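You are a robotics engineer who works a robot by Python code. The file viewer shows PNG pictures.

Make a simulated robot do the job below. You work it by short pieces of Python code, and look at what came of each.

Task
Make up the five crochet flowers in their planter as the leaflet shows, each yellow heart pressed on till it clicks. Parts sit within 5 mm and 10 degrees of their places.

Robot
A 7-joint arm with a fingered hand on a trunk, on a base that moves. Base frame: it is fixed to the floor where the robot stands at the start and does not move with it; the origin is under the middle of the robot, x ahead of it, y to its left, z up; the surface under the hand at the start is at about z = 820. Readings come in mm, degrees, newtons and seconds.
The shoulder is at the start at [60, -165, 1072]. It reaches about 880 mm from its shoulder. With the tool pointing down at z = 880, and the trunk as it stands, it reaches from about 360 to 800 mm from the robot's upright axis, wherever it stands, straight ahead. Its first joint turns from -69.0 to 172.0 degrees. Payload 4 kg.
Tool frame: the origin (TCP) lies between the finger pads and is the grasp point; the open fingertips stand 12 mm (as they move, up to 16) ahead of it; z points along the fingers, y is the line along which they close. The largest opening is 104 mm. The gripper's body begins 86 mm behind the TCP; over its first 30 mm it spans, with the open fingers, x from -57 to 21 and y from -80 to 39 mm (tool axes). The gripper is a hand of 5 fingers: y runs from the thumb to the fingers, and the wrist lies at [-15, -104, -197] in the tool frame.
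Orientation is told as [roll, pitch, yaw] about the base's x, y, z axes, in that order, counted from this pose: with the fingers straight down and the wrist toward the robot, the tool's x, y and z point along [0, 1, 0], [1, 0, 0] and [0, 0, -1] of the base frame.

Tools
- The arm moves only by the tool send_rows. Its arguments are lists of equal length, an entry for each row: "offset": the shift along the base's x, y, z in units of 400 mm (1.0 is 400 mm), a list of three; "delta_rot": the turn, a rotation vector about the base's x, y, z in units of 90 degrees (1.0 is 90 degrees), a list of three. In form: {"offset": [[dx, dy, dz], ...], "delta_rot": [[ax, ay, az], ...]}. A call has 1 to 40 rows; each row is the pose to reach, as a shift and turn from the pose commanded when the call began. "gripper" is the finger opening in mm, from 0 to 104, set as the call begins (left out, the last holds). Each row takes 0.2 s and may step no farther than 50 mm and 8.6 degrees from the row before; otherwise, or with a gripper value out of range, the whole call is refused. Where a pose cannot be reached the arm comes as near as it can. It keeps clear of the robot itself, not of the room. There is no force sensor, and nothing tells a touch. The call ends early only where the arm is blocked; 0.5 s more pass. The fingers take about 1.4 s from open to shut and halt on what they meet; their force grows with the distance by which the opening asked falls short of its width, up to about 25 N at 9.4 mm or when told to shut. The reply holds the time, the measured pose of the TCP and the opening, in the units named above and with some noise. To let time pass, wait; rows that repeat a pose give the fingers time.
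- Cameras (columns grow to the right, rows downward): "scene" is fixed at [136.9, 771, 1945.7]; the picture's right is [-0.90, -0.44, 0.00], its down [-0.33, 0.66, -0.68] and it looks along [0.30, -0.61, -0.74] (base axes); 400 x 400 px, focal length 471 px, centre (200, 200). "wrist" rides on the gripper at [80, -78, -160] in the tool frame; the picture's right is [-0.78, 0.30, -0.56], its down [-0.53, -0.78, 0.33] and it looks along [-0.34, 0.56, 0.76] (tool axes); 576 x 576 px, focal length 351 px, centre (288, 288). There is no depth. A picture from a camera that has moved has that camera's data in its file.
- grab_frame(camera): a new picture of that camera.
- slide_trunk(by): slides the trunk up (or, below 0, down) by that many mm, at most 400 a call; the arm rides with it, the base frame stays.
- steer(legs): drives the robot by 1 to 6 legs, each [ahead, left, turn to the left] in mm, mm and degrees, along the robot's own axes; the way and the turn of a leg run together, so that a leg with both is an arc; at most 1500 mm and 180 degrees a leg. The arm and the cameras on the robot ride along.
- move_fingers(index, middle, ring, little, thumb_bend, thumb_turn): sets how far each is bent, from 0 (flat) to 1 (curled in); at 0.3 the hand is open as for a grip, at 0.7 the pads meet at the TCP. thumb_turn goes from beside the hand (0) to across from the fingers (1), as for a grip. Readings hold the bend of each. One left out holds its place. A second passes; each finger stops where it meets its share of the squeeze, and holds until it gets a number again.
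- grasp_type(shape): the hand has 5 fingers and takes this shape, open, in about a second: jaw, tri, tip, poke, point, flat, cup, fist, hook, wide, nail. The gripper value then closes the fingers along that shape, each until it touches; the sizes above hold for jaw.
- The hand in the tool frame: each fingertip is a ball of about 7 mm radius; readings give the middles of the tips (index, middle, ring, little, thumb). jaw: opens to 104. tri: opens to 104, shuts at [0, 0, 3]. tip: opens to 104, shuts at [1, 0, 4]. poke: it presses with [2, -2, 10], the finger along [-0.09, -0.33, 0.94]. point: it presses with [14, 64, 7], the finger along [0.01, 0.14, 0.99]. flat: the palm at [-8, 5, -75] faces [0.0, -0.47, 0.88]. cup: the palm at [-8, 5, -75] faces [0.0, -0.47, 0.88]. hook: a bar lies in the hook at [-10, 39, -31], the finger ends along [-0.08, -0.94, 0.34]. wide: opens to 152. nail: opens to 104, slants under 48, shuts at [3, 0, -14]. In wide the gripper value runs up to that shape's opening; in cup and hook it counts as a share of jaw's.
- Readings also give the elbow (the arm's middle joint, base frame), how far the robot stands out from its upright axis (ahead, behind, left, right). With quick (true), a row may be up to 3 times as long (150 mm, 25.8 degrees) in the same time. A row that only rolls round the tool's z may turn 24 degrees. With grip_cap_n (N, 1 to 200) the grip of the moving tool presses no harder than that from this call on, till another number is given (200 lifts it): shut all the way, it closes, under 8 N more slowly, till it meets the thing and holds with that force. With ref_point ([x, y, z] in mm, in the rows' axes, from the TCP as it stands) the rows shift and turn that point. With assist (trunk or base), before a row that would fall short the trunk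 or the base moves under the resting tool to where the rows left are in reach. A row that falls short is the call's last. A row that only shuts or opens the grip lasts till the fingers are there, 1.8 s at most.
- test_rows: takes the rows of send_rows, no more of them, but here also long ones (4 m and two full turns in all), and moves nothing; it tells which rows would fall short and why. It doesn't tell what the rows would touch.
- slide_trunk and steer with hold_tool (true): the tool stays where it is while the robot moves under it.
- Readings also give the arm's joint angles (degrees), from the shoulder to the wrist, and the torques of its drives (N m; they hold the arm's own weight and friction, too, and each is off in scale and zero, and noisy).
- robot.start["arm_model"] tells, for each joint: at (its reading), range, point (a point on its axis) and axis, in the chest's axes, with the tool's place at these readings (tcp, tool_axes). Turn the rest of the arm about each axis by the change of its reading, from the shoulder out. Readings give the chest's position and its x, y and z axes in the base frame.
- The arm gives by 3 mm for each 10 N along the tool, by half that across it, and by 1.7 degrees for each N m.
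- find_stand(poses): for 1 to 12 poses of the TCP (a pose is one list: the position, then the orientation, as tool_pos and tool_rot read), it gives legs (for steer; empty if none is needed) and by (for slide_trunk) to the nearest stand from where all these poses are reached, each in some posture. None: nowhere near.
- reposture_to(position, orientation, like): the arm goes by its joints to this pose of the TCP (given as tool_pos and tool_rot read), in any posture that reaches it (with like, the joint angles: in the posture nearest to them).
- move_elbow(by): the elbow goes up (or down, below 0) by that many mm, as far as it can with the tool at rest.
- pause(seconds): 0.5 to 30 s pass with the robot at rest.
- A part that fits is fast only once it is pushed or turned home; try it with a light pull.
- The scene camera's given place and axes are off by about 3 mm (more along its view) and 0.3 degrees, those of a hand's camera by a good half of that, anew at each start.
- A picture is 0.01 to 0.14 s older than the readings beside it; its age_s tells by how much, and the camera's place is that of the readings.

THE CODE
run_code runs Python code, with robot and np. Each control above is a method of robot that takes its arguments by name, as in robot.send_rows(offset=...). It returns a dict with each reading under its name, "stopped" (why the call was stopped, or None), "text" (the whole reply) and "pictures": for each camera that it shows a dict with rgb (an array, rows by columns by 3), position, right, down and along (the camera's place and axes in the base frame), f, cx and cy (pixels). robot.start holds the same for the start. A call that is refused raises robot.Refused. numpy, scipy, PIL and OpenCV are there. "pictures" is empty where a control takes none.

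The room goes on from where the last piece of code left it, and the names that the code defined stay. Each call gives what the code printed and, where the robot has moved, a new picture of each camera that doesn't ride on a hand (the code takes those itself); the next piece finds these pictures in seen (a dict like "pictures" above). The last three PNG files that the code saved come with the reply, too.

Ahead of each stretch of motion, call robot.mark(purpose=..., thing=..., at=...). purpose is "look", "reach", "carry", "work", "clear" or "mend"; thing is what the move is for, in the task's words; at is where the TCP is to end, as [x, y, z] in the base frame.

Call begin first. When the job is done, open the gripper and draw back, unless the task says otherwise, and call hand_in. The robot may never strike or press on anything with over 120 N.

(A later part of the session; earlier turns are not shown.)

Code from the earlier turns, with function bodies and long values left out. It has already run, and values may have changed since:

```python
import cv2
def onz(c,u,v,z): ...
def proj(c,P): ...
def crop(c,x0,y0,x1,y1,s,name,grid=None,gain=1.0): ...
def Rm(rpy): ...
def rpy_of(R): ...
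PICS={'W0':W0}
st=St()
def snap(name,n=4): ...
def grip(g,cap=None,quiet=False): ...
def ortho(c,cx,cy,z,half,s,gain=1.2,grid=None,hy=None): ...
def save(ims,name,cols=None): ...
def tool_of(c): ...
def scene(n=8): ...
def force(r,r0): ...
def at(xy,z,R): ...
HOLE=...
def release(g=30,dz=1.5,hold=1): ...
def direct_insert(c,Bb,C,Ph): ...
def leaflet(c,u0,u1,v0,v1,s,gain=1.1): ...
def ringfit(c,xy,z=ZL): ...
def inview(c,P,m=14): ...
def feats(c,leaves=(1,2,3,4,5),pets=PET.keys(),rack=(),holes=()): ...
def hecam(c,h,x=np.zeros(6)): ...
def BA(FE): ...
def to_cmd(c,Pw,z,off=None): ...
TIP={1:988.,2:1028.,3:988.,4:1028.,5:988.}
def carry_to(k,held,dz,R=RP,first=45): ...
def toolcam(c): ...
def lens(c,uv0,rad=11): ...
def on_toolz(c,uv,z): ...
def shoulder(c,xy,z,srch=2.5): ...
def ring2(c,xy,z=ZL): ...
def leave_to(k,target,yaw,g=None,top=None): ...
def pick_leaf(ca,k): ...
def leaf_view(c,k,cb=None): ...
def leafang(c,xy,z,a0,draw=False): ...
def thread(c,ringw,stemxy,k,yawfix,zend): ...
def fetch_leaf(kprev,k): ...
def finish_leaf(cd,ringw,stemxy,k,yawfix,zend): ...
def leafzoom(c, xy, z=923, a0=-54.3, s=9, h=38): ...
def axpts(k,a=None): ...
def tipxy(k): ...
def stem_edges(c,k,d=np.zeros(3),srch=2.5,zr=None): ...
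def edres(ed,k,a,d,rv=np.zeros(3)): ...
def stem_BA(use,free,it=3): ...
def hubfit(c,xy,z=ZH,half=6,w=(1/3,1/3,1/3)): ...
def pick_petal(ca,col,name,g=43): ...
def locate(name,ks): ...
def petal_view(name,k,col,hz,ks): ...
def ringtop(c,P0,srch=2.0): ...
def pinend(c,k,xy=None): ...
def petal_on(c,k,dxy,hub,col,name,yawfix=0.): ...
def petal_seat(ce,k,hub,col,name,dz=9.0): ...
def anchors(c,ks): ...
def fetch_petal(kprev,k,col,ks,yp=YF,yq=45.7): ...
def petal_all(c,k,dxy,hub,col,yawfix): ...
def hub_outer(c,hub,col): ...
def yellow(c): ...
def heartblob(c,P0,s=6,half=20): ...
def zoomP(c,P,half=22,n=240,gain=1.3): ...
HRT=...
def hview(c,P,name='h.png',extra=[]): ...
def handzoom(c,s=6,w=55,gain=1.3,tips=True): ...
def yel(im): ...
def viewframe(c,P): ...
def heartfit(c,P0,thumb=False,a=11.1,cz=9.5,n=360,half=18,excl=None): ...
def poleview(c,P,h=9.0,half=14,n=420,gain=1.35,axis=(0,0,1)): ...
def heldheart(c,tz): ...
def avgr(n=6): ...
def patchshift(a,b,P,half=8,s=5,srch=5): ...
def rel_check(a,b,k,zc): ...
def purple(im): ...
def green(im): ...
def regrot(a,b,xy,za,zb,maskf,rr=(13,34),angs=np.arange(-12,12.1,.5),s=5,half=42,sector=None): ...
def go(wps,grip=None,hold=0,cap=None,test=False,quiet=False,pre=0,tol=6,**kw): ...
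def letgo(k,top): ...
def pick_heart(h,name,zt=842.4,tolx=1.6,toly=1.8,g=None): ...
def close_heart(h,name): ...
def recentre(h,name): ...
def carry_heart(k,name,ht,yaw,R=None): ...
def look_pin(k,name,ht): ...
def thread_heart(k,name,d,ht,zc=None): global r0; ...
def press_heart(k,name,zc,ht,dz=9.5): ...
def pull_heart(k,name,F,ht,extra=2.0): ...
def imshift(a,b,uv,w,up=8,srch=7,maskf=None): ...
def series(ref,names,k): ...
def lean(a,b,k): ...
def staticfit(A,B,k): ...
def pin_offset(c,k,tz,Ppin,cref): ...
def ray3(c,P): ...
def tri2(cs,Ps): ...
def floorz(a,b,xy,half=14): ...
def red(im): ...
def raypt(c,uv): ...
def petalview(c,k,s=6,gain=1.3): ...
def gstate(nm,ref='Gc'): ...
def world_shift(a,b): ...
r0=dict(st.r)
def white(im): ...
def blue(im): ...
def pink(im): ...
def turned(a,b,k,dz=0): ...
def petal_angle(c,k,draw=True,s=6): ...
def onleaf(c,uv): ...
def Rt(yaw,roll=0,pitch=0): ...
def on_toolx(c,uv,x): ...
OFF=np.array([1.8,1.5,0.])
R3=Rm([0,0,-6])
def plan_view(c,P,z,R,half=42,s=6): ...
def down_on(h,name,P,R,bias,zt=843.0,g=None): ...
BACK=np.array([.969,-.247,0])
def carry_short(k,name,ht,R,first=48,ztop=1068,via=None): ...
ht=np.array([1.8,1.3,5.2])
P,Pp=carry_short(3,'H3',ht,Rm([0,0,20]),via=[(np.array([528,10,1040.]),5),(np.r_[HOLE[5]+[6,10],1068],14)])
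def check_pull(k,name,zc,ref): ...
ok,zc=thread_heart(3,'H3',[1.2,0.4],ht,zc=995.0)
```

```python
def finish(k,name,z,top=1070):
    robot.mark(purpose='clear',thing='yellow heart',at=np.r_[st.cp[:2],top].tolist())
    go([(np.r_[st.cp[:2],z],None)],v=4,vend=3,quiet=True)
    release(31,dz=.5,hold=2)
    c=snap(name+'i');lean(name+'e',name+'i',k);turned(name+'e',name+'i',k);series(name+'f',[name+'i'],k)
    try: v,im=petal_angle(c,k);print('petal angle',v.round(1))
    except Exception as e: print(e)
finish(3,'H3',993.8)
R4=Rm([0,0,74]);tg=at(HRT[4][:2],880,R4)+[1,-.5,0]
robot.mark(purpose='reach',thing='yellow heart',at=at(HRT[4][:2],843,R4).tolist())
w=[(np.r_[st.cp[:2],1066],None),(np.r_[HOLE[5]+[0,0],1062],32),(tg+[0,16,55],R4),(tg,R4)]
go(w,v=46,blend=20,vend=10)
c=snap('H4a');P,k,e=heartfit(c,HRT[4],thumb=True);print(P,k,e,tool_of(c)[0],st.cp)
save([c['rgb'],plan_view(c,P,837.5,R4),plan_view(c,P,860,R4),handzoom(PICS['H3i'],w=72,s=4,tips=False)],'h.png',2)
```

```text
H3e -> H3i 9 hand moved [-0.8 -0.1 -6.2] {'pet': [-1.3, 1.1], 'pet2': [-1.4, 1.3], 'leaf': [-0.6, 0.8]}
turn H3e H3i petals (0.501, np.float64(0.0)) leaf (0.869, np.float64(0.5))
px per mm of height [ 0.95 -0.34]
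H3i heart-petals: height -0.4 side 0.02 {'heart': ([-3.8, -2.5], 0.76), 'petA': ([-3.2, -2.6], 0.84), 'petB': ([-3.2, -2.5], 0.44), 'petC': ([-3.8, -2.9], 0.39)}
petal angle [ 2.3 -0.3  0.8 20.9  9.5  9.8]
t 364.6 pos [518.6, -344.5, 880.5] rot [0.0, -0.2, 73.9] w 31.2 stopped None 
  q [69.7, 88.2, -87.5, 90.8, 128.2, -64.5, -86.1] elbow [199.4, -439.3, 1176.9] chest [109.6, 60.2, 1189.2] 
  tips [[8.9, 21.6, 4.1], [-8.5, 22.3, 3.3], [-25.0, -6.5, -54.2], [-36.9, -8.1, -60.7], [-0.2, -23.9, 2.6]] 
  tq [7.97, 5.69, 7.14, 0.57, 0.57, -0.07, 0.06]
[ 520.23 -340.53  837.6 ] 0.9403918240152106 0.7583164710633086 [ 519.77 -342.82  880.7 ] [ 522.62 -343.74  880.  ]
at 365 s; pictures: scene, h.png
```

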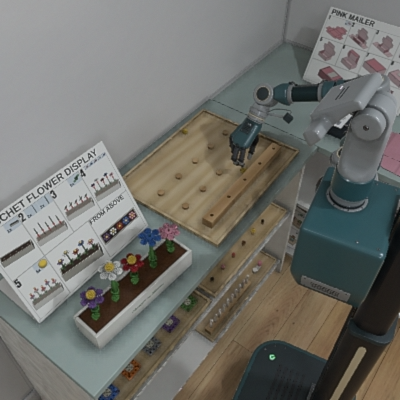

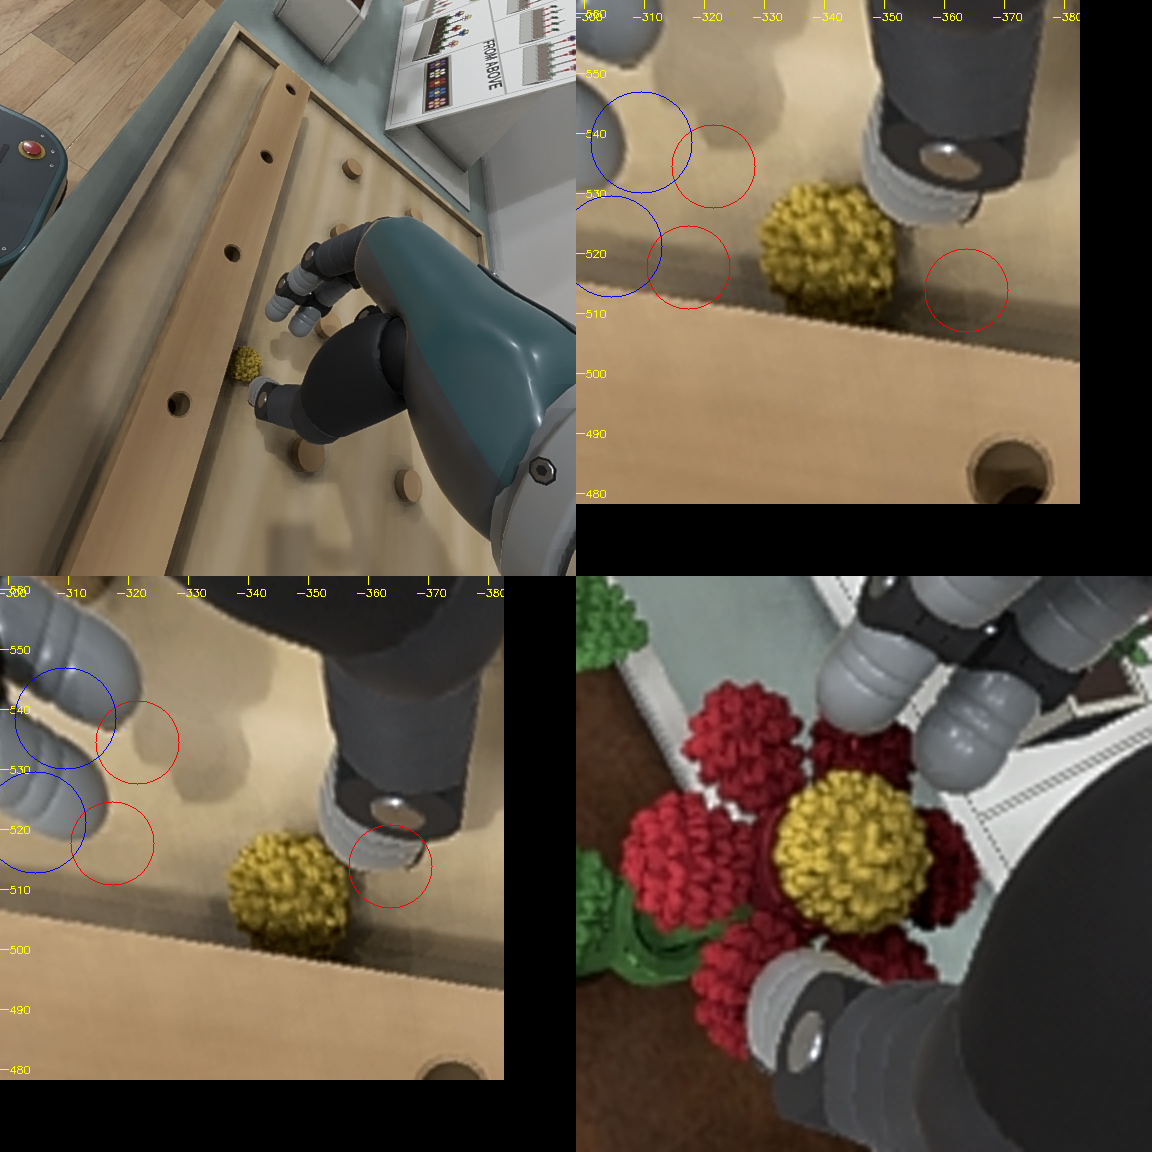

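```python
def yel(im):
    im=im.astype(float);return ((im[...,0]+im[...,1])/2*0.52>im[...,2])&(im[...,0]>im[...,1]*.95)&(im[...,1]>im[...,0]*.76)&(im[...,0]>12)
for nm,h in [('H4a',4),('H3c',3),('H3b',3),('H1c',1)]:
    cc=PICS[nm];Q,k,e=heartfit(cc,HRT[h],thumb=True);p,Rc=tool_of(cc);print(nm,Q,Rc.T@(Q-p),k,e)
P=heartfit(c,HRT[4],thumb=True)[0];P=(P+np.array([520.3,-341,837.6]))/2
ht=down_on(4,'H4',P,R4,np.array([2.4,-.4,.4]))
```

```text
H4a [ 521.38 -338.71  837.6 ] [-0.48  4.23 43.12] 0.7987925065686999 0.8043129996635626
H3c [508.66 -48.62 837.6 ] [ 0.36 -0.25  5.45] 1.0489079903596825 0.8400393904029633
H3b [510.01 -47.93 837.6 ] [1.15 0.7  5.36] 1.0301497774248314 0.29959164894837637
H1c [ 602.65 -152.26  837.6 ] [1.92 1.3  5.18] 1.0240764837191758 0.4515240523486
before closing [ 520.85 -334.56  837.6 ] [ 523.21 -340.07  841.54] [ 522.3 -341.5  841.7] [ 524.56 -342.19  843.4 ] [3.77 4.64 3.96] 0.7686284171054107 force [-0.11  0.21  0.03]
off
at 366 s; pictures: scene, h.png
```

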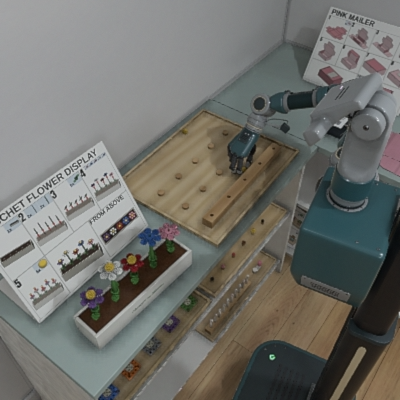

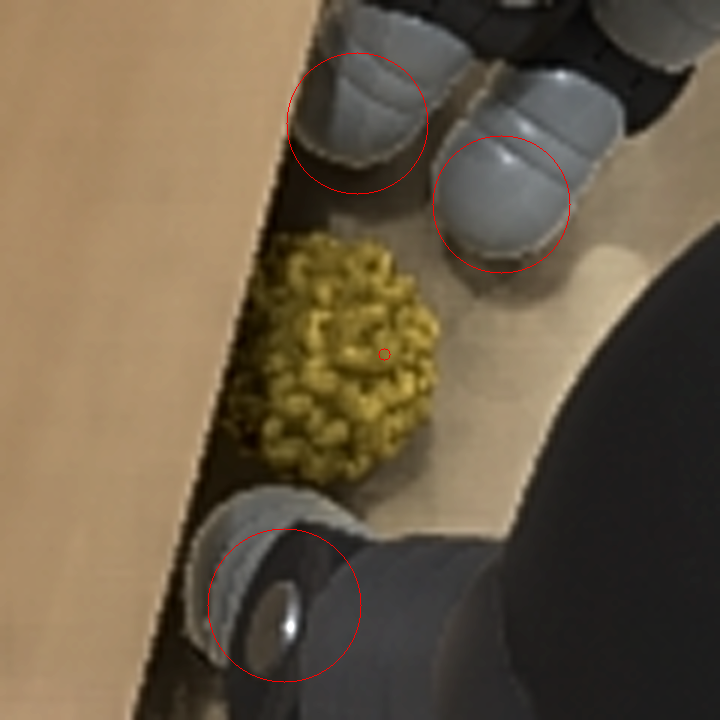

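```python
c=PICS['H4b'];p,Rc=tool_of(c);uv0=proj(c,p+Rc@[0,0,4]);x0,y0=int(uv0[0]-60),int(uv0[1]-60)
P=onz(c,x0+320/6,y0+358/6,837.6);ht=Rc.T@(P-p);print(P,ht)
d=Rc@np.r_[(ht-OFF)[:2],0];d[2]=5.4-ht[2];print(d)
go([(st.cp+d,None)],v=4,vend=4,quiet=True)
c=snap('H4b');p,Rc=tool_of(c);print(p,st.pos)
im=handzoom(c,w=60,tips=False);uv0=proj(c,p+Rc@[0,0,4]);x0,y0=int(uv0[0]-60),int(uv0[1]-60)
uv=proj(c,p+Rc@[1.8,1.5,5.4]);cv2.circle(im,(int((uv[0]-x0)*6),int((uv[1]-y0)*6)),int(11.1*351/np.linalg.norm(p-c['position'])*6),(255,0,0),1);save(im,'h.png')
```

```text
[ 518.79 -340.61  837.6 ] [ 4.09 -1.75  3.94]
[-3.1  -2.5   1.46]
[ 521.27 -343.29  843.89] [ 521.3 -344.5  843.6]
at 367 s; pictures: scene, h.png
```

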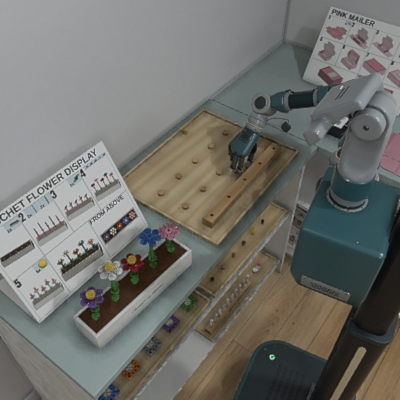

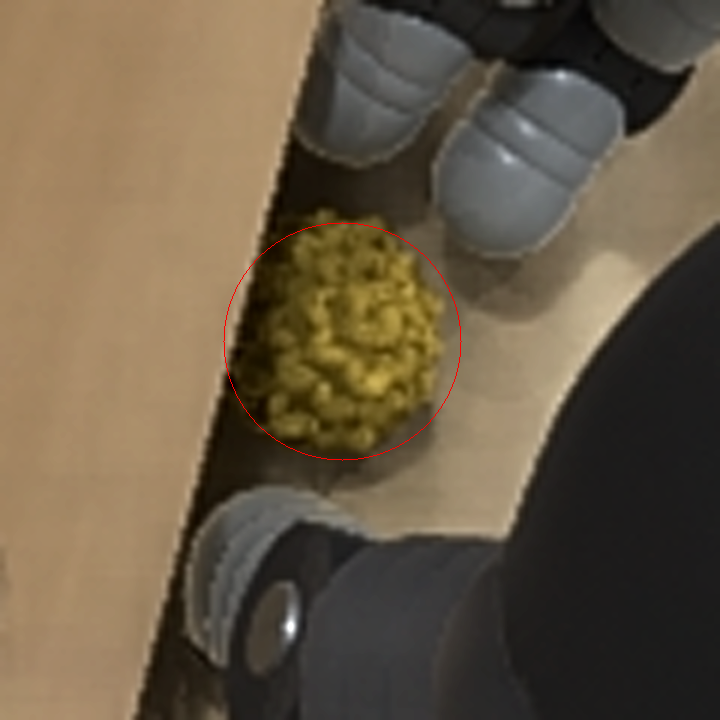

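```python
grip(8,8,quiet=True);c=snap('H4c');print(st.r['width'],tool_of(c)[0])
im=handzoom(c,w=45,s=8,tips=False,gain=1.8)
save([handzoom(PICS['H4b'],w=45,s=8,tips=False,gain=1.8),im],'h.png')
```

```text
17.4 [ 521.32 -343.23  843.94]
at 368 s; pictures: scene, h.png
```

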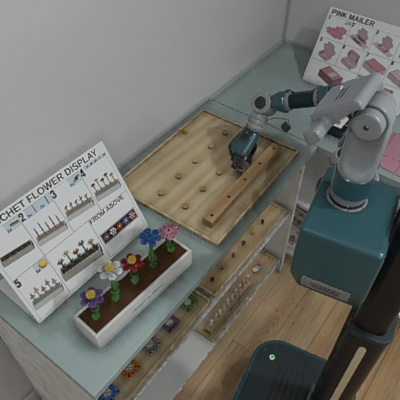

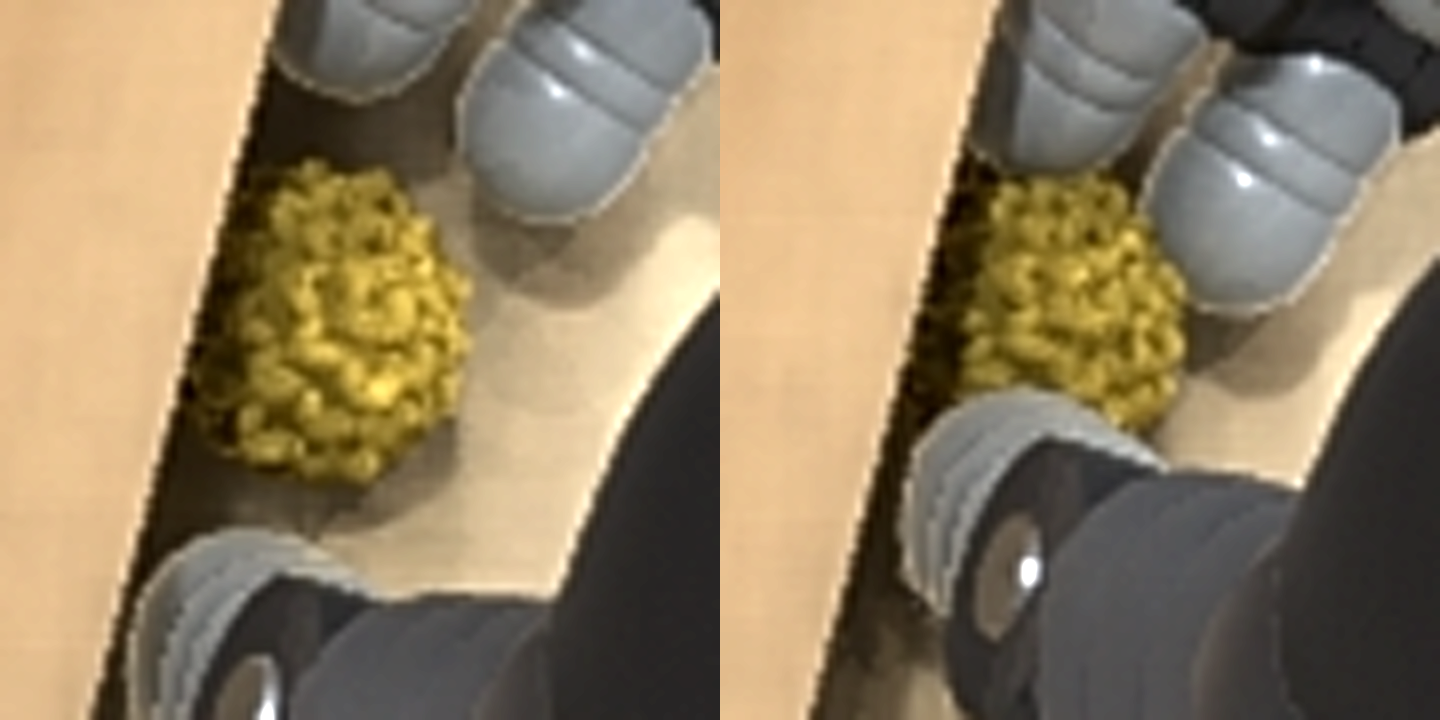

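```python
ht=np.array([2.2,1.5,6.0]);R=Rm([0,0,42]);Pt=np.r_[HOLE[4],TIP[4]+28]-R@ht+[1,-.5,1.5]
robot.mark(purpose='carry',thing='yellow heart',at=(np.r_[HOLE[4],1028.5]-R@ht).tolist())
go([(st.cp+[0,0,50],None),(np.array([556,55,1064.]),50),(Pt+[-3,-12,4],R),(Pt,R)],v=42,blend=22,vend=8)
P,Pp=look_pin(4,'H4',ht)
```

```text
t 372.9 pos [574.0, 161.0, 1061.7] rot [0.2, -0.2, 42.0] w 13.4 stopped None 
  q [94.1, 26.9, -82.0, 115.5, 69.7, -72.2, 50.0] elbow [483.2, -236.1, 1214.8] chest [112.6, 64.4, 1191.4] 
  tips [[9.2, 13.5, 4.3], [-8.7, 13.4, 3.6], [-24.8, -3.5, -65.7], [-36.8, -5.6, -71.5], [0.0, -13.9, 3.2]] 
  tq [15.39, -0.41, 7.17, -0.48, -0.62, 0.4, 0.04]
heart [ 571.66  164.21 1054.68] [4.69 0.97 6.01] 0.9254978078882888 pin [ 572.33  166.64 1025.7 ] 0.2585092495589181 pin-heart [0.67 2.43] tool [ 574.07  160.06 1060.68] [ 574.   161.  1061.7] [ 575.76  163.86 1063.5 ]
  ring 3 [ 0.57 -0.69] 0.33  pin 3 [ 0.01 -0.61] 0.19 31
  ring 4 [-1.94 -0.86] 0.06  pin 4 [-2.02 -0.56] 0.26 30
  ring 5 [-0.77  0.18] 0.11  pin 5 [-0.9  -0.24] 0.05 26
at 373 s; pictures: scene, h.png
```

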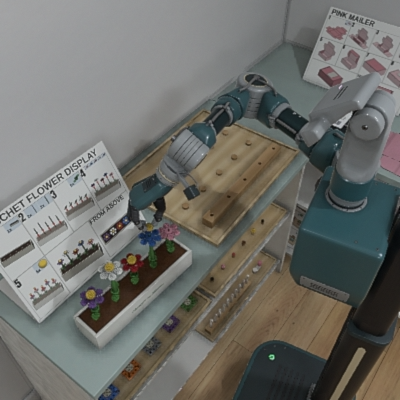

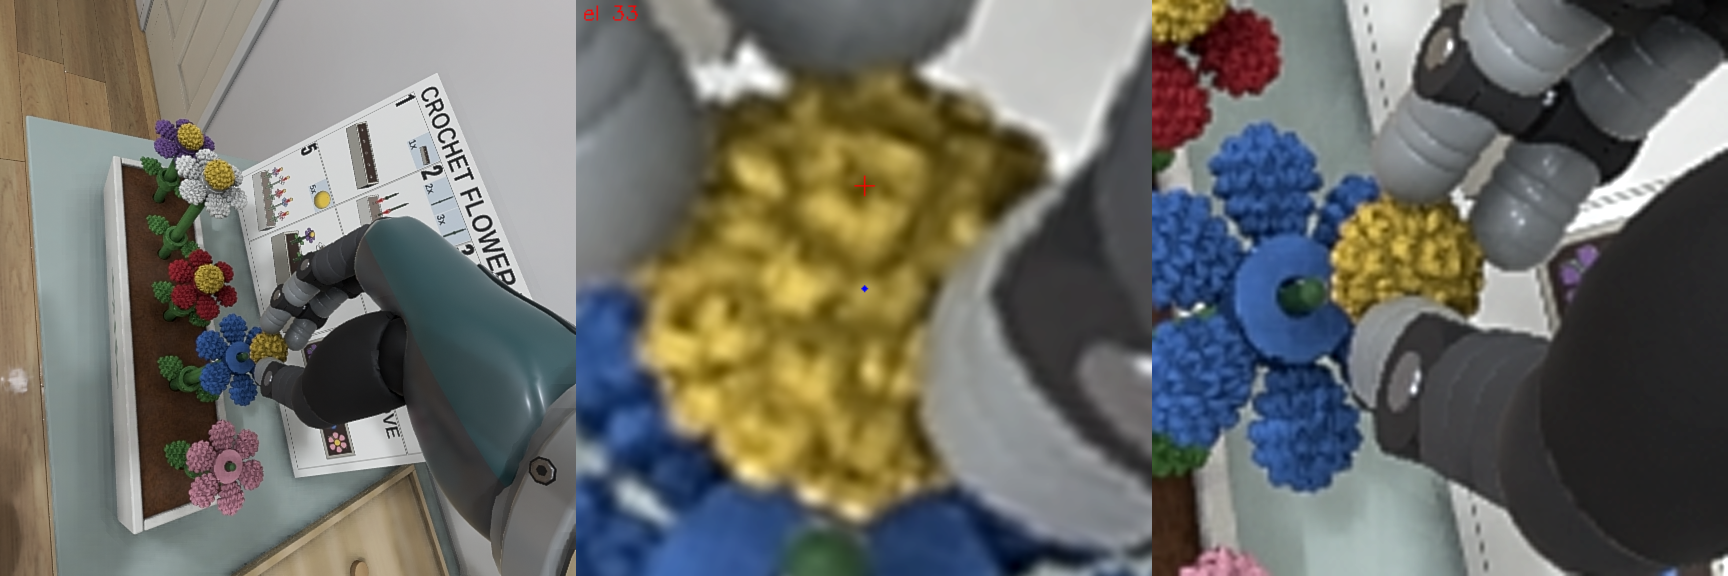

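```python
DONE={1,2,3};ht=np.array([4.0,1.7,7.3]);Pp4=Pp
go([(st.cp+[0,1.6,-14.0],None)],v=8,vend=5,quiet=True)
c=snap('H4q');d,P,h2=pin_offset(c,4,7.3,Pp4,PICS['H4d']);print('pin-heart',d,'heart',P,h2,tool_of(c)[0],st.cp,st.r['width'])
im=ortho(c,HOLE[4][0],HOLE[4][1],1019,25,10,1.5,grid=5)
save([im,handzoom(PICS['H4d'],w=50,s=5,tips=False),handzoom(c,w=50,s=5,tips=False)],'h.png')
```

```text
drift [[0.6, 2.6], [2.5, 3.0], [1.1, 1.8]]
pin-heart [-0.14 -1.26] heart [ 573.56  170.49 1039.71] [4.21 1.64 7.32] [ 575.18  166.21 1047.  ] [ 575.76  165.46 1049.5 ] 13.4
at 374 s; pictures: scene, h.png
```

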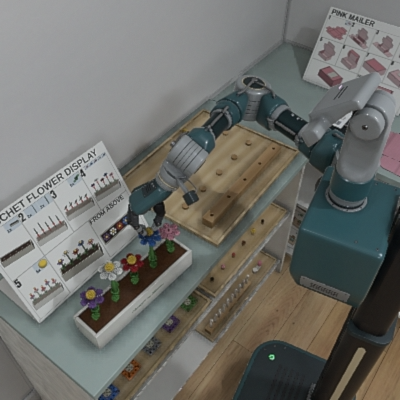

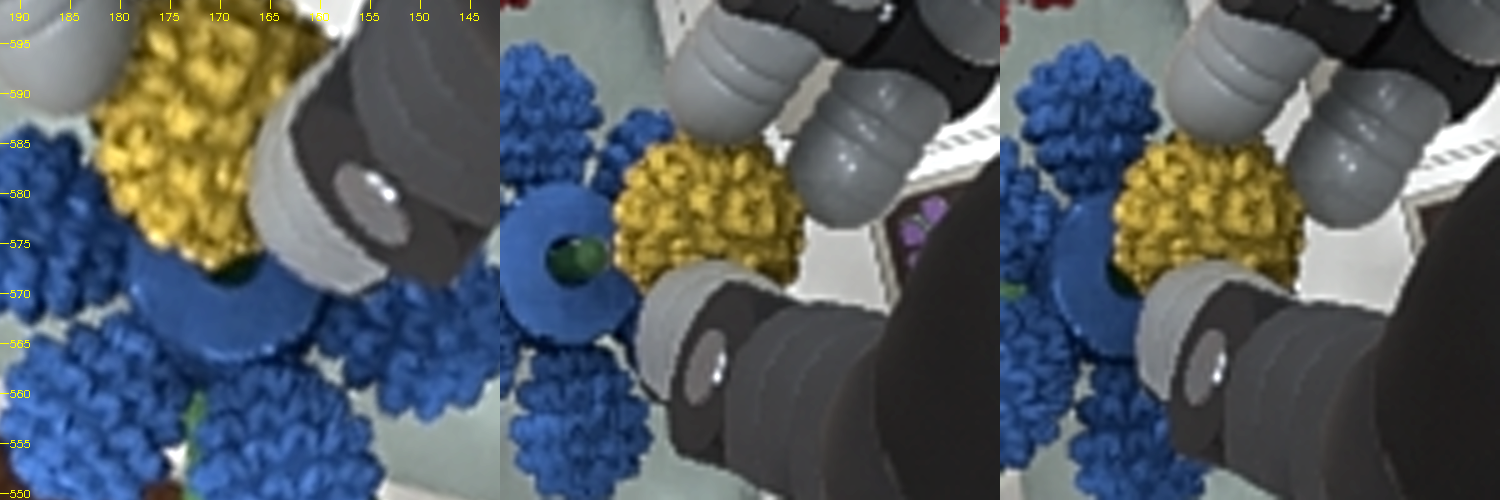

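```python
r0=dict(st.r);zc=1037.3
t=np.r_[st.cp[:2]+[0,-1.0],zc+4]
go([(t+[0,0,7],None),(t,None)],v=3,vend=3,blend=1,quiet=True)
F=force(st.r,r0);c=snap('H4e');h2=heldheart(c,7.3)[1];print('on pin',F,h2,tool_of(c)[0],st.r['width'])
save([handzoom(PICS['H4q'],w=60,s=6,tips=False),handzoom(c,w=60,s=6,tips=False)],'h.png')
if F[2]<2.0 and np.linalg.norm(h2-[4.2,1.64,7.3])<1.5:
    F=press_heart(4,'H4',zc,ht,dz=8.5)
    check_pull(4,'H4',zc,'H4e')
```

```text
on pin [0.21 0.06 0.03] [4.07 1.73 7.31] [ 574.74  164.36 1039.55] 13.4
pressed: force [-0.02 -0.32 12.17] in hand [3.02 1.88 7.3 ] heart [ 574.56  167.94 1027.01] tool [ 575.16  164.39 1034.29] [ 575.76  164.46 1028.8 ] w 13.9
  ring 3 [ 5.06 -0.31] 0.13  pin 3 [-0.91  0.13] 0.05 34
  ring 5 [ 2.11 -1.37] 0.1  pin 5 [ 0.69 -0.31] 0.09 29
pull force [ 0.77  0.78 -1.34] [ 574.83  165.25 1039.36] 13.4
px per mm of height [ 0.94 -0.37]
H4e heart-petals: height 3.9 side -0.53 {'heart': ([-1.0, 0.0], 0.86), 'petA': ([-3.9, 2.2], 0.66), 'petB': ([-4.2, 2.6], 0.87), 'petC': ([-4.8, 2.1], 0.77)}
H4h heart-petals: height 0.0 side -0.07 {'heart': ([-1.1, 0.2], 0.8), 'petA': ([-1.4, 0.4], 0.82), 'petB': ([-1.0, 0.4], 0.9), 'petC': ([-0.9, 0.4], 0.82)}
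H4e -> H4h 12 hand moved [ 1.1  1.1 -0.7] {'pet': [-0.2, 1.1], 'pet2': [3.3, 1.6], 'leaf': [2.2, 0.7]}
turn H4e H4h petals (0.798, np.float64(0.0)) leaf (0.826, np.float64(-0.5))
at 377 s; pictures: scene, h.png
```

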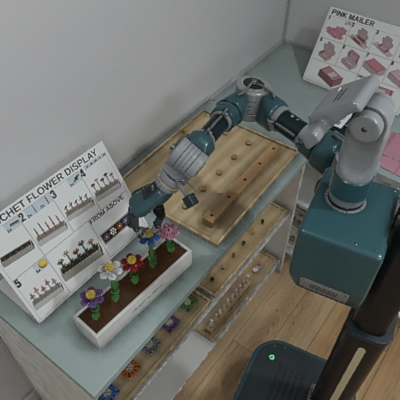

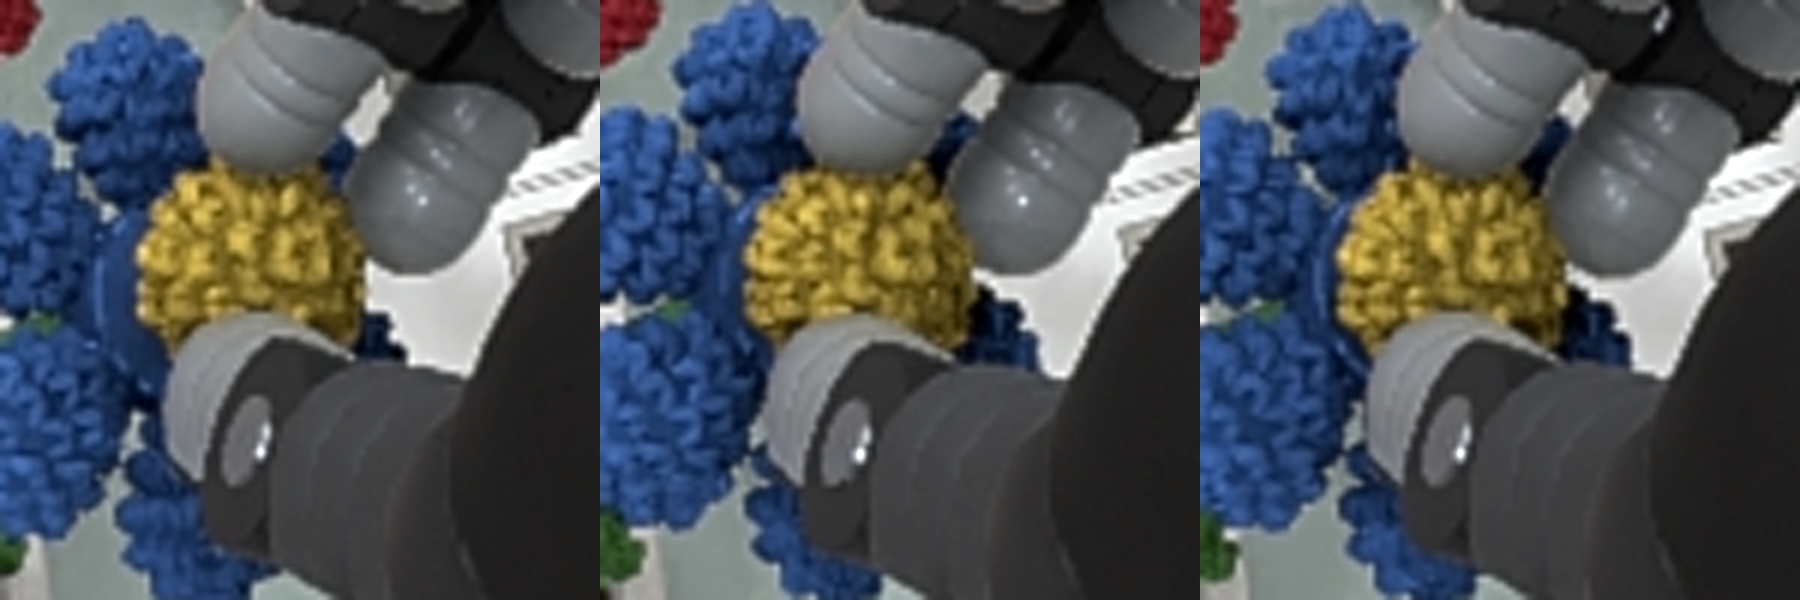

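```python
finish(4,'H4',1035.5)
c=PICS['Wg'];im=crop(c,255,215,400,360,7,'h2.png',grid=10,gain=1.7)
ims=[]
for nm in ['P4a','H3a','P3b','H1a']:
    c=PICS[nm];ims.append(cv2.resize(c['rgb'],None,fx=1.3,fy=1.3,interpolation=cv2.INTER_CUBIC))
    for x0,col in [(848,(255,0,0))]:
        a=np.radians(80.85);pts=[proj(c,np.array([x0+s*np.cos(a),-431+s*np.sin(a),820]))*1.3 for s in range(-100,500,25)]
        for q in pts: cv2.circle(ims[-1],(int(q[0]),int(q[1])),2,col,-1)
save(ims,'h.png',2)
```

```text
H4e -> H4i 12 hand moved [-0.4  0.3 -6.5] {'pet': [-1.9, -0.5], 'pet2': [-0.0, -1.3], 'leaf': [-0.1, -0.7]}
turn H4e H4i petals (0.592, np.float64(-0.5)) leaf (0.845, np.float64(-0.5))
px per mm of height [ 0.94 -0.37]
H4i heart-petals: height -0.1 side 0.33 {'heart': ([2.1, 3.1], 0.79), 'petA': ([2.1, 2.4], 0.82), 'petB': ([2.2, 2.2], 0.89), 'petC': ([1.8, 2.9], 0.66)}
petal angle [ 0.3 -0.2  0.9 20.8  9.5 10.1]
at 380 s; pictures: scene, h2.png, h.png
```

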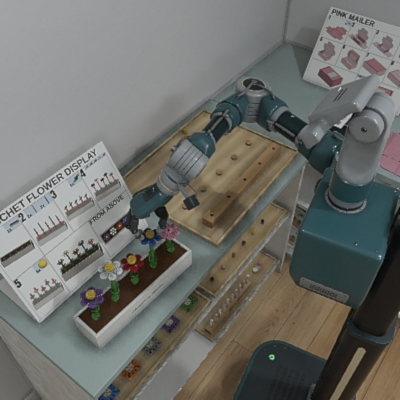

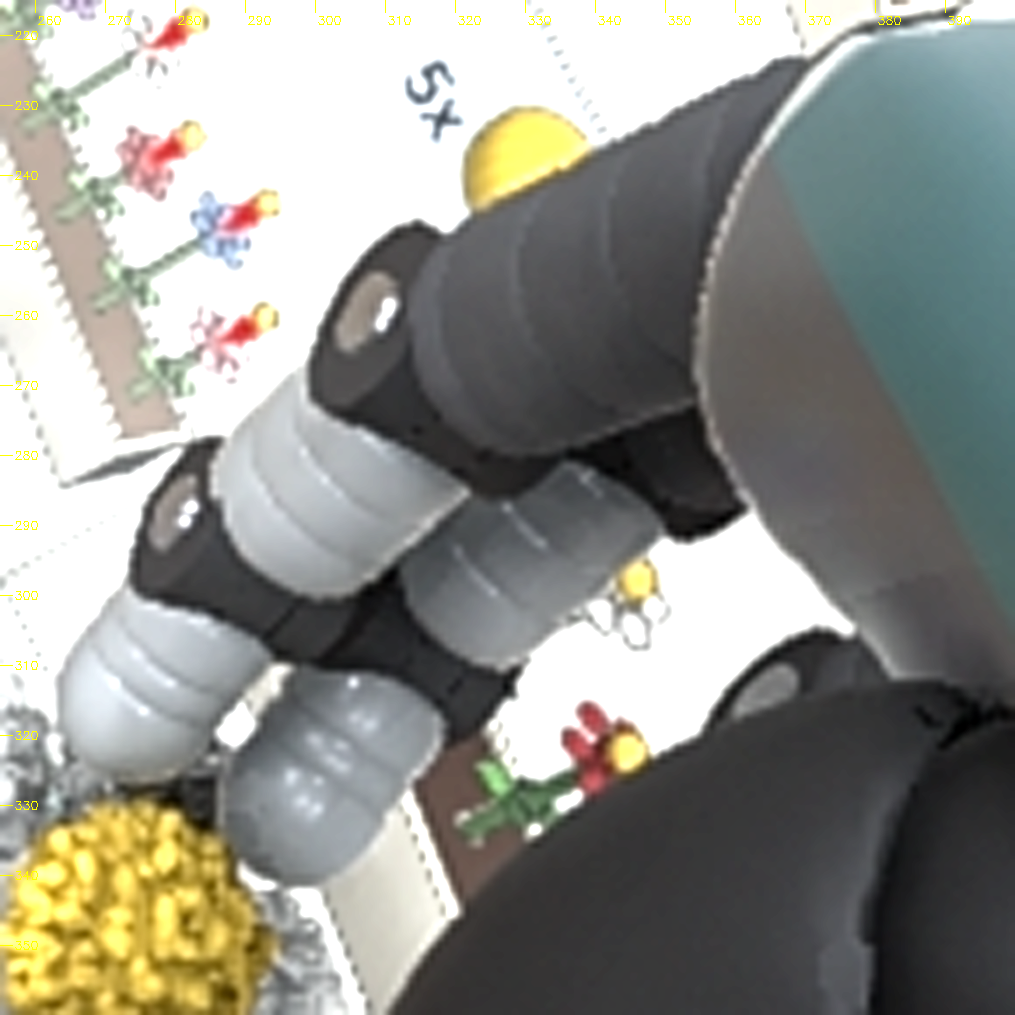

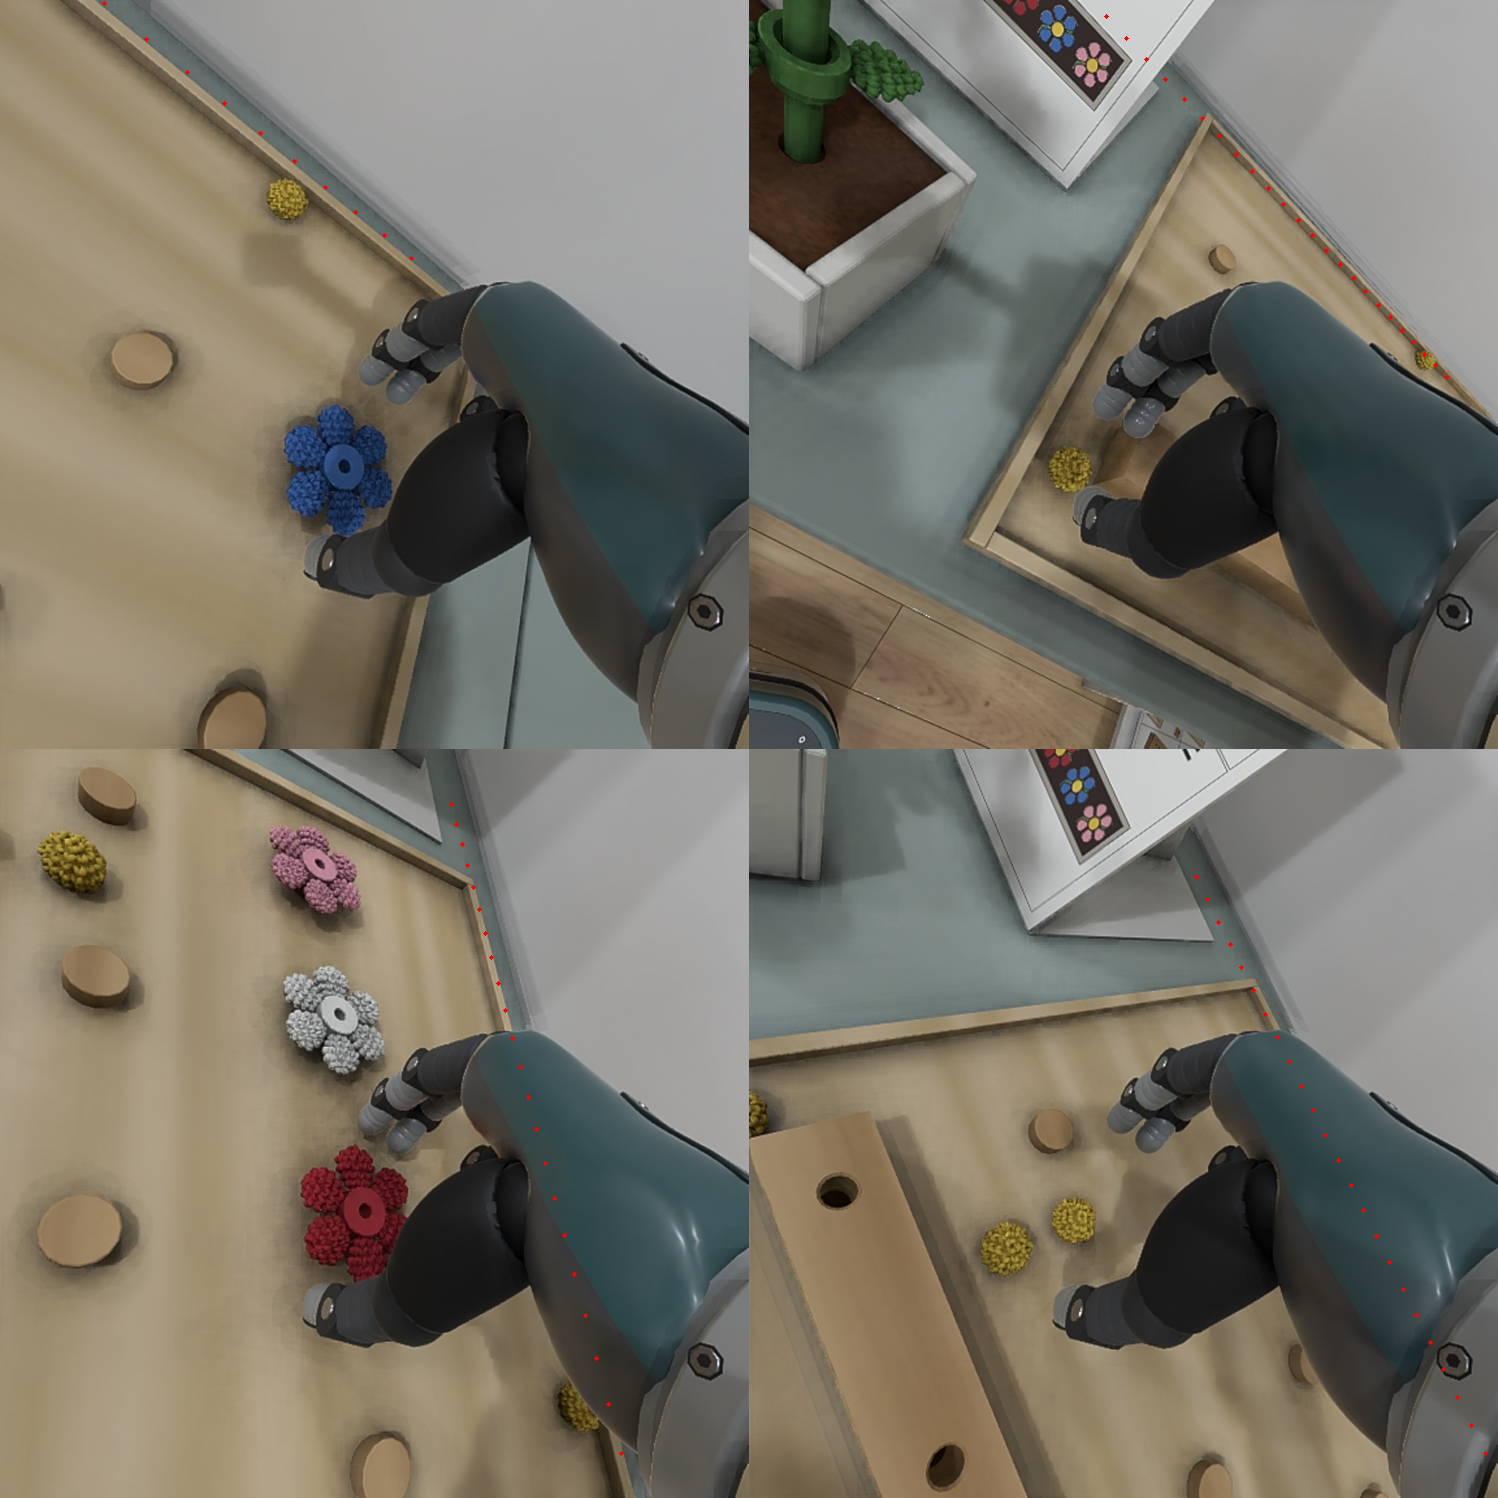

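```python
c=PICS['Wg']
for n,px,x in [('PIP',(307.3,259.5),19.5),('DIP',(280,288),17.5)]: print(n,on_toolx(c,px,x).round(1),c['rd']['fingertips'][0])
ims=[]
for nm in ['P4a','P4b','H3a','L1a']:
    c=PICS[nm];im=ortho(c,840,-434,822,70,4,1.4,grid=10,hy=45);cv2.putText(im,nm,(200,540),0,.7,(255,0,0),2);ims.append(im)
save(ims,'h.png')
S=scene();save(np.clip(cv2.resize(S['rgb'][85:175,140:250],None,fx=9,fy=9,interpolation=cv2.INTER_CUBIC)*1.3,0,255).astype(np.uint8),'sc.png')
for z in [822]:
    for uv in [(173,131.5),(190,117)]: print(onz(S,*uv,z))
```

```text
PIP [ 19.5  39.1 -31.5] [8.5, 19.4, 3.9]
DIP [17.5 32.1 -6. ] [8.5, 19.4, 3.9]
[ 846.62 -430.72  822.  ]
[ 830.13 -538.45  822.  ]
at 380 s; pictures: h.png, sc.png
```

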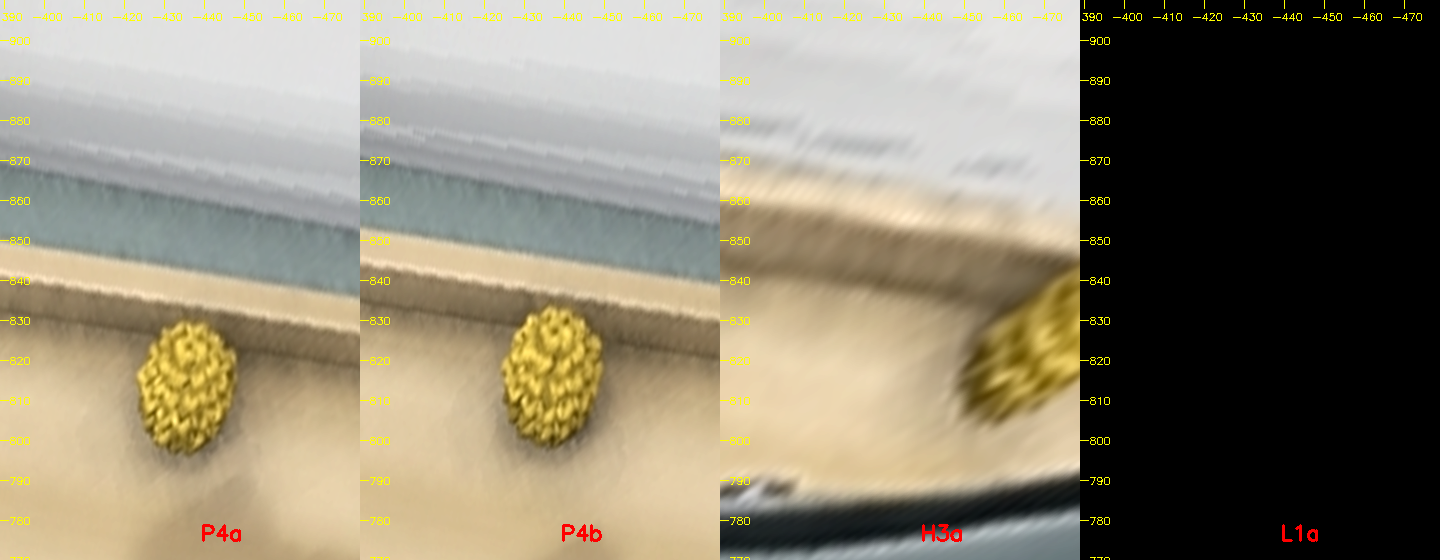

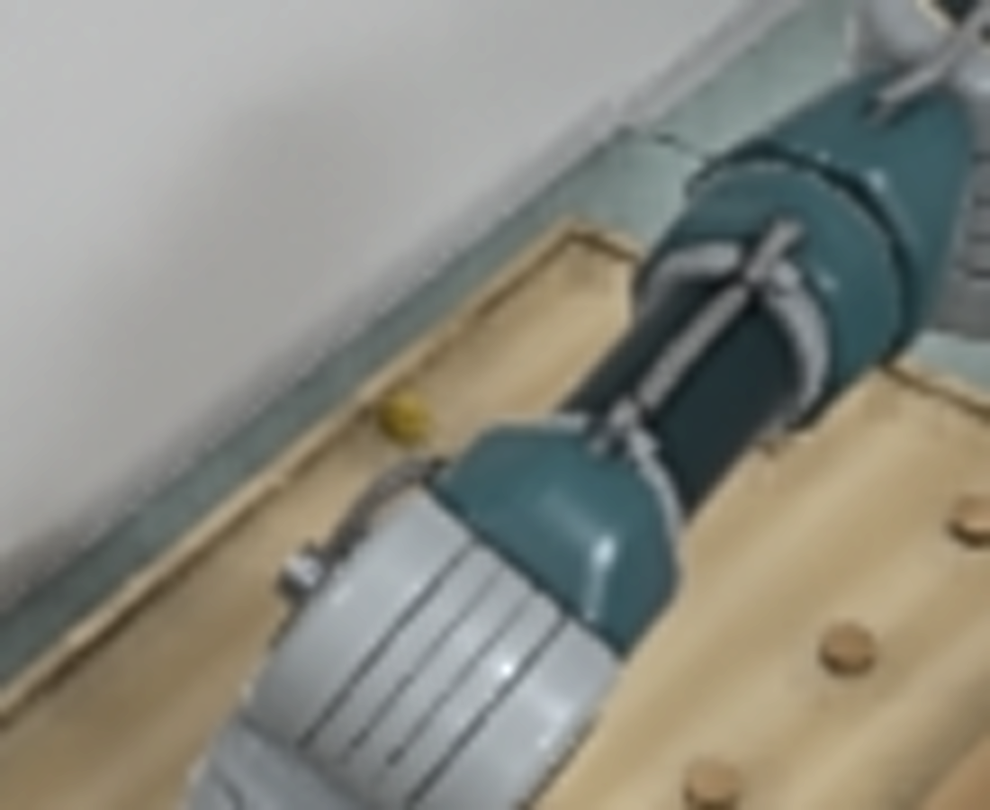

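```python
R5=Rt(-9.15,0,12);HT5=np.array([1.8,1.5,6.9]);t5=HRT[5]-R5@HT5;tg=t5+[0,-.5,37]
robot.mark(purpose='reach',thing='yellow heart',at=t5.tolist())
w=[(np.r_[st.cp[:2],1070],None),(np.array([580,40,1062.]),Rt(30,0,2)),(tg+[-22,22,50],R5),(tg,R5)]
r=go(w+[(t5,None)],v=46,blend=22,vend=10,test=True)
if 'every row is in reach' in r['text']:
    go(w,v=46,blend=22,vend=9)
    c=snap('H6a');P,k,e=heartfit(c,HRT[5],thumb=True);print(P,k,e,tool_of(c)[0],st.cp)
    save([c['rgb'],ortho(c,P[0],P[1],837.5,36,8,1.3,grid=10)],'h.png')
```

```text
20 every row is in reach
fingertips at the last pose, as now bent (base frame): [[817.0, -430.0, 844.0], [814.0, -448.0, 845.0], [770.0, -457.0, 896.0], [766.0, -468.0, 902.0], [770.0, -432.0, 835.0]]
t 384.9 pos [792.5, -437.7, 878.7] rot [-0.2, -11.7, -9.2] w 32.5 stopped None 
  q [73.3, 62.0, -88.0, 59.7, 77.6, -26.8, 15.0] elbow [338.0, -391.0, 1137.1] chest [112.2, 61.1, 1186.2] 
  tips [[8.9, 22.5, 4.0], [-9.4, 23.7, 2.8], [-25.4, -7.3, -55.2], [-35.7, -8.8, -61.7], [-0.2, -23.8, 3.0]] 
  tq [15.64, 4.44, 6.36, 0.14, -0.17, 0.8, 0.04]
[ 796.88 -433.65  837.6 ] 0.9957342748791091 0.3469306971558407 [ 792.08 -436.32  878.67] [ 793.65 -436.02  881.04]
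at 385 s; pictures: scene, h.png
```

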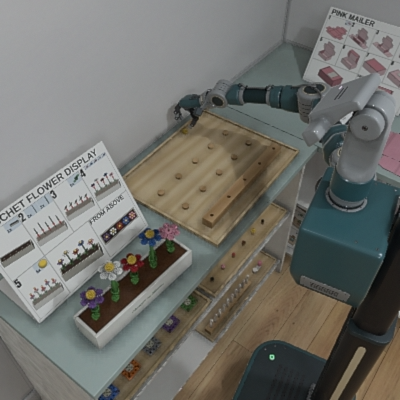

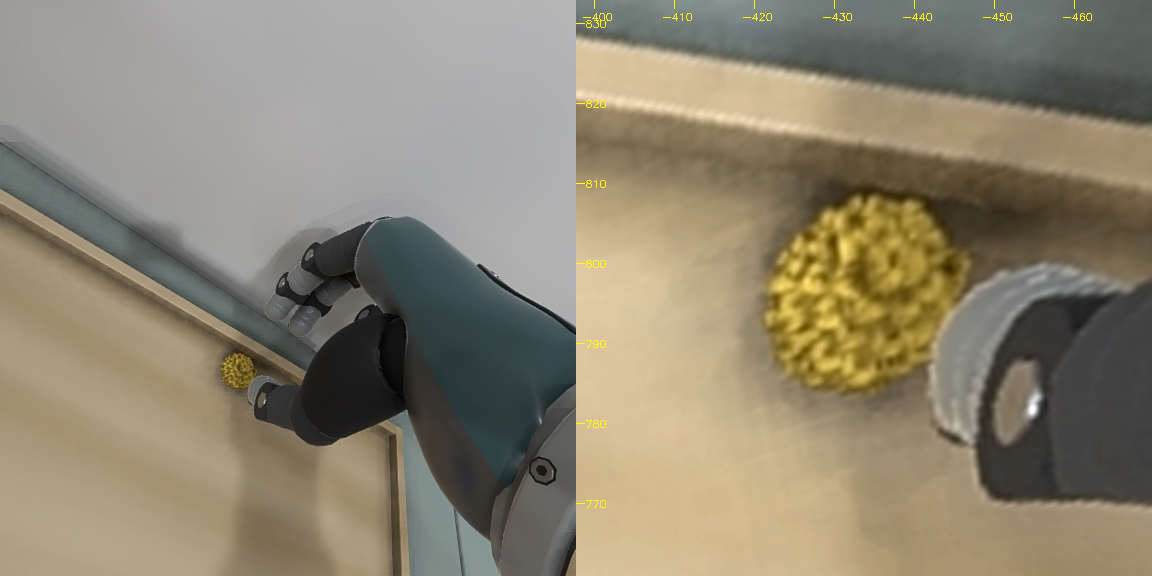

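```python
R5=Rt(-9.15,0,11.5);t=P-R5@HT5+[1.4,0,1.9];r0=dict(st.r)
go([(t+[0,0,22],R5),(t,R5)],v=10,vend=4,blend=6,quiet=True,grip=26)
c=snap('H6b');P,k,e=heartfit(c,HRT[5],thumb=True);p,Rc=tool_of(c);ht=Rc.T@(P-p);print('before closing',P,p,st.pos,st.cp,ht,k,'force',force(st.r,r0),st.r['fingertips'])
im=handzoom(c,w=60,tips=False);uv0=proj(c,p+Rc@[0,0,4]);x0,y0=int(uv0[0]-60),int(uv0[1]-60)
uv=proj(c,p+Rc@HT5);cv2.circle(im,(int((uv[0]-x0)*6),int((uv[1]-y0)*6)),int(11.1*351/np.linalg.norm(p-c['position'])*6),(255,0,0),1);save(im,'h.png')
```

```text
before closing [ 796.06 -434.25  837.6 ] [ 795.1  -435.57  844.04] [ 795.3 -434.4  845.1] [ 795.18 -434.98  845.96] [ 1.45 -0.59  6.46] 1.0341406652011094 force [-0.76  0.56  0.83] [[8.7, 20.4, 4.7], [-9.0, 20.7, 3.6], [-25.3, -7.3, -55.0], [-35.6, -8.2, -61.4], [0.1, -20.0, 2.2]]
at 386 s; pictures: scene, h.png
```

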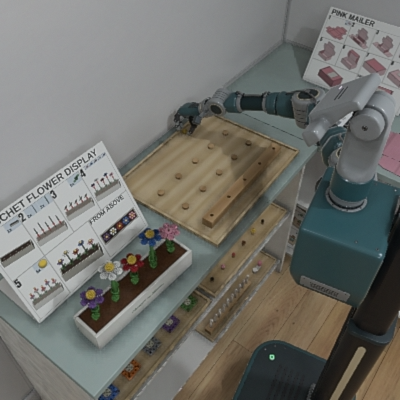

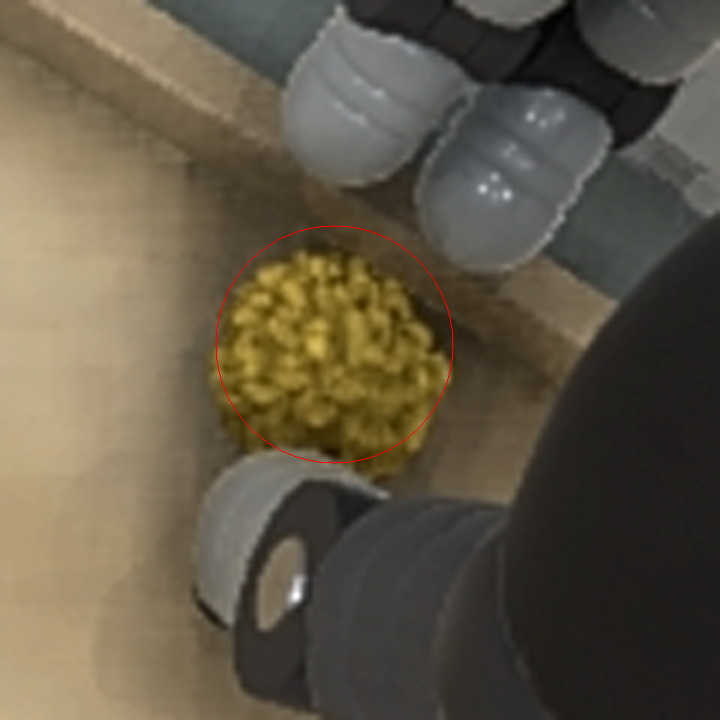

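```python
nW=np.array([np.cos(np.radians(-9.15)),np.sin(np.radians(-9.15)),0])
go([(st.cp-nW*2.0,None)],v=4,vend=4,quiet=True)
c=snap('H6b');P,k,e=heartfit(c,HRT[5],thumb=True);p,Rc=tool_of(c);ht=Rc.T@(P-p);print('before closing',P,p,st.pos,ht,'force',force(st.r,r0))
if np.abs(ht-HT5)[:2].max()<1.7:
    ht=close_heart(5,'H6');print(force(st.r,r0),st.r['fingertips'])
```

```text
before closing [ 796.72 -433.9   837.6 ] [ 793.29 -433.79  844.43] [ 792.8 -435.1  844.5] [0.44 1.96 7.37] force [0.43 0.1  0.79]
closed [ 795.15 -433.39  837.6 ] [ 793.  -433.9  844.3] [0.85 0.65 6.97] 1.0933205510877726 w 14.3
[-0.86  0.43  0.98] [[9.1, 12.7, 4.5], [-8.7, 13.5, 4.2], [-24.7, -6.8, -60.4], [-36.2, -7.2, -65.7], [0.8, -15.0, 3.3]]
at 388 s; pictures: scene, h.png
```

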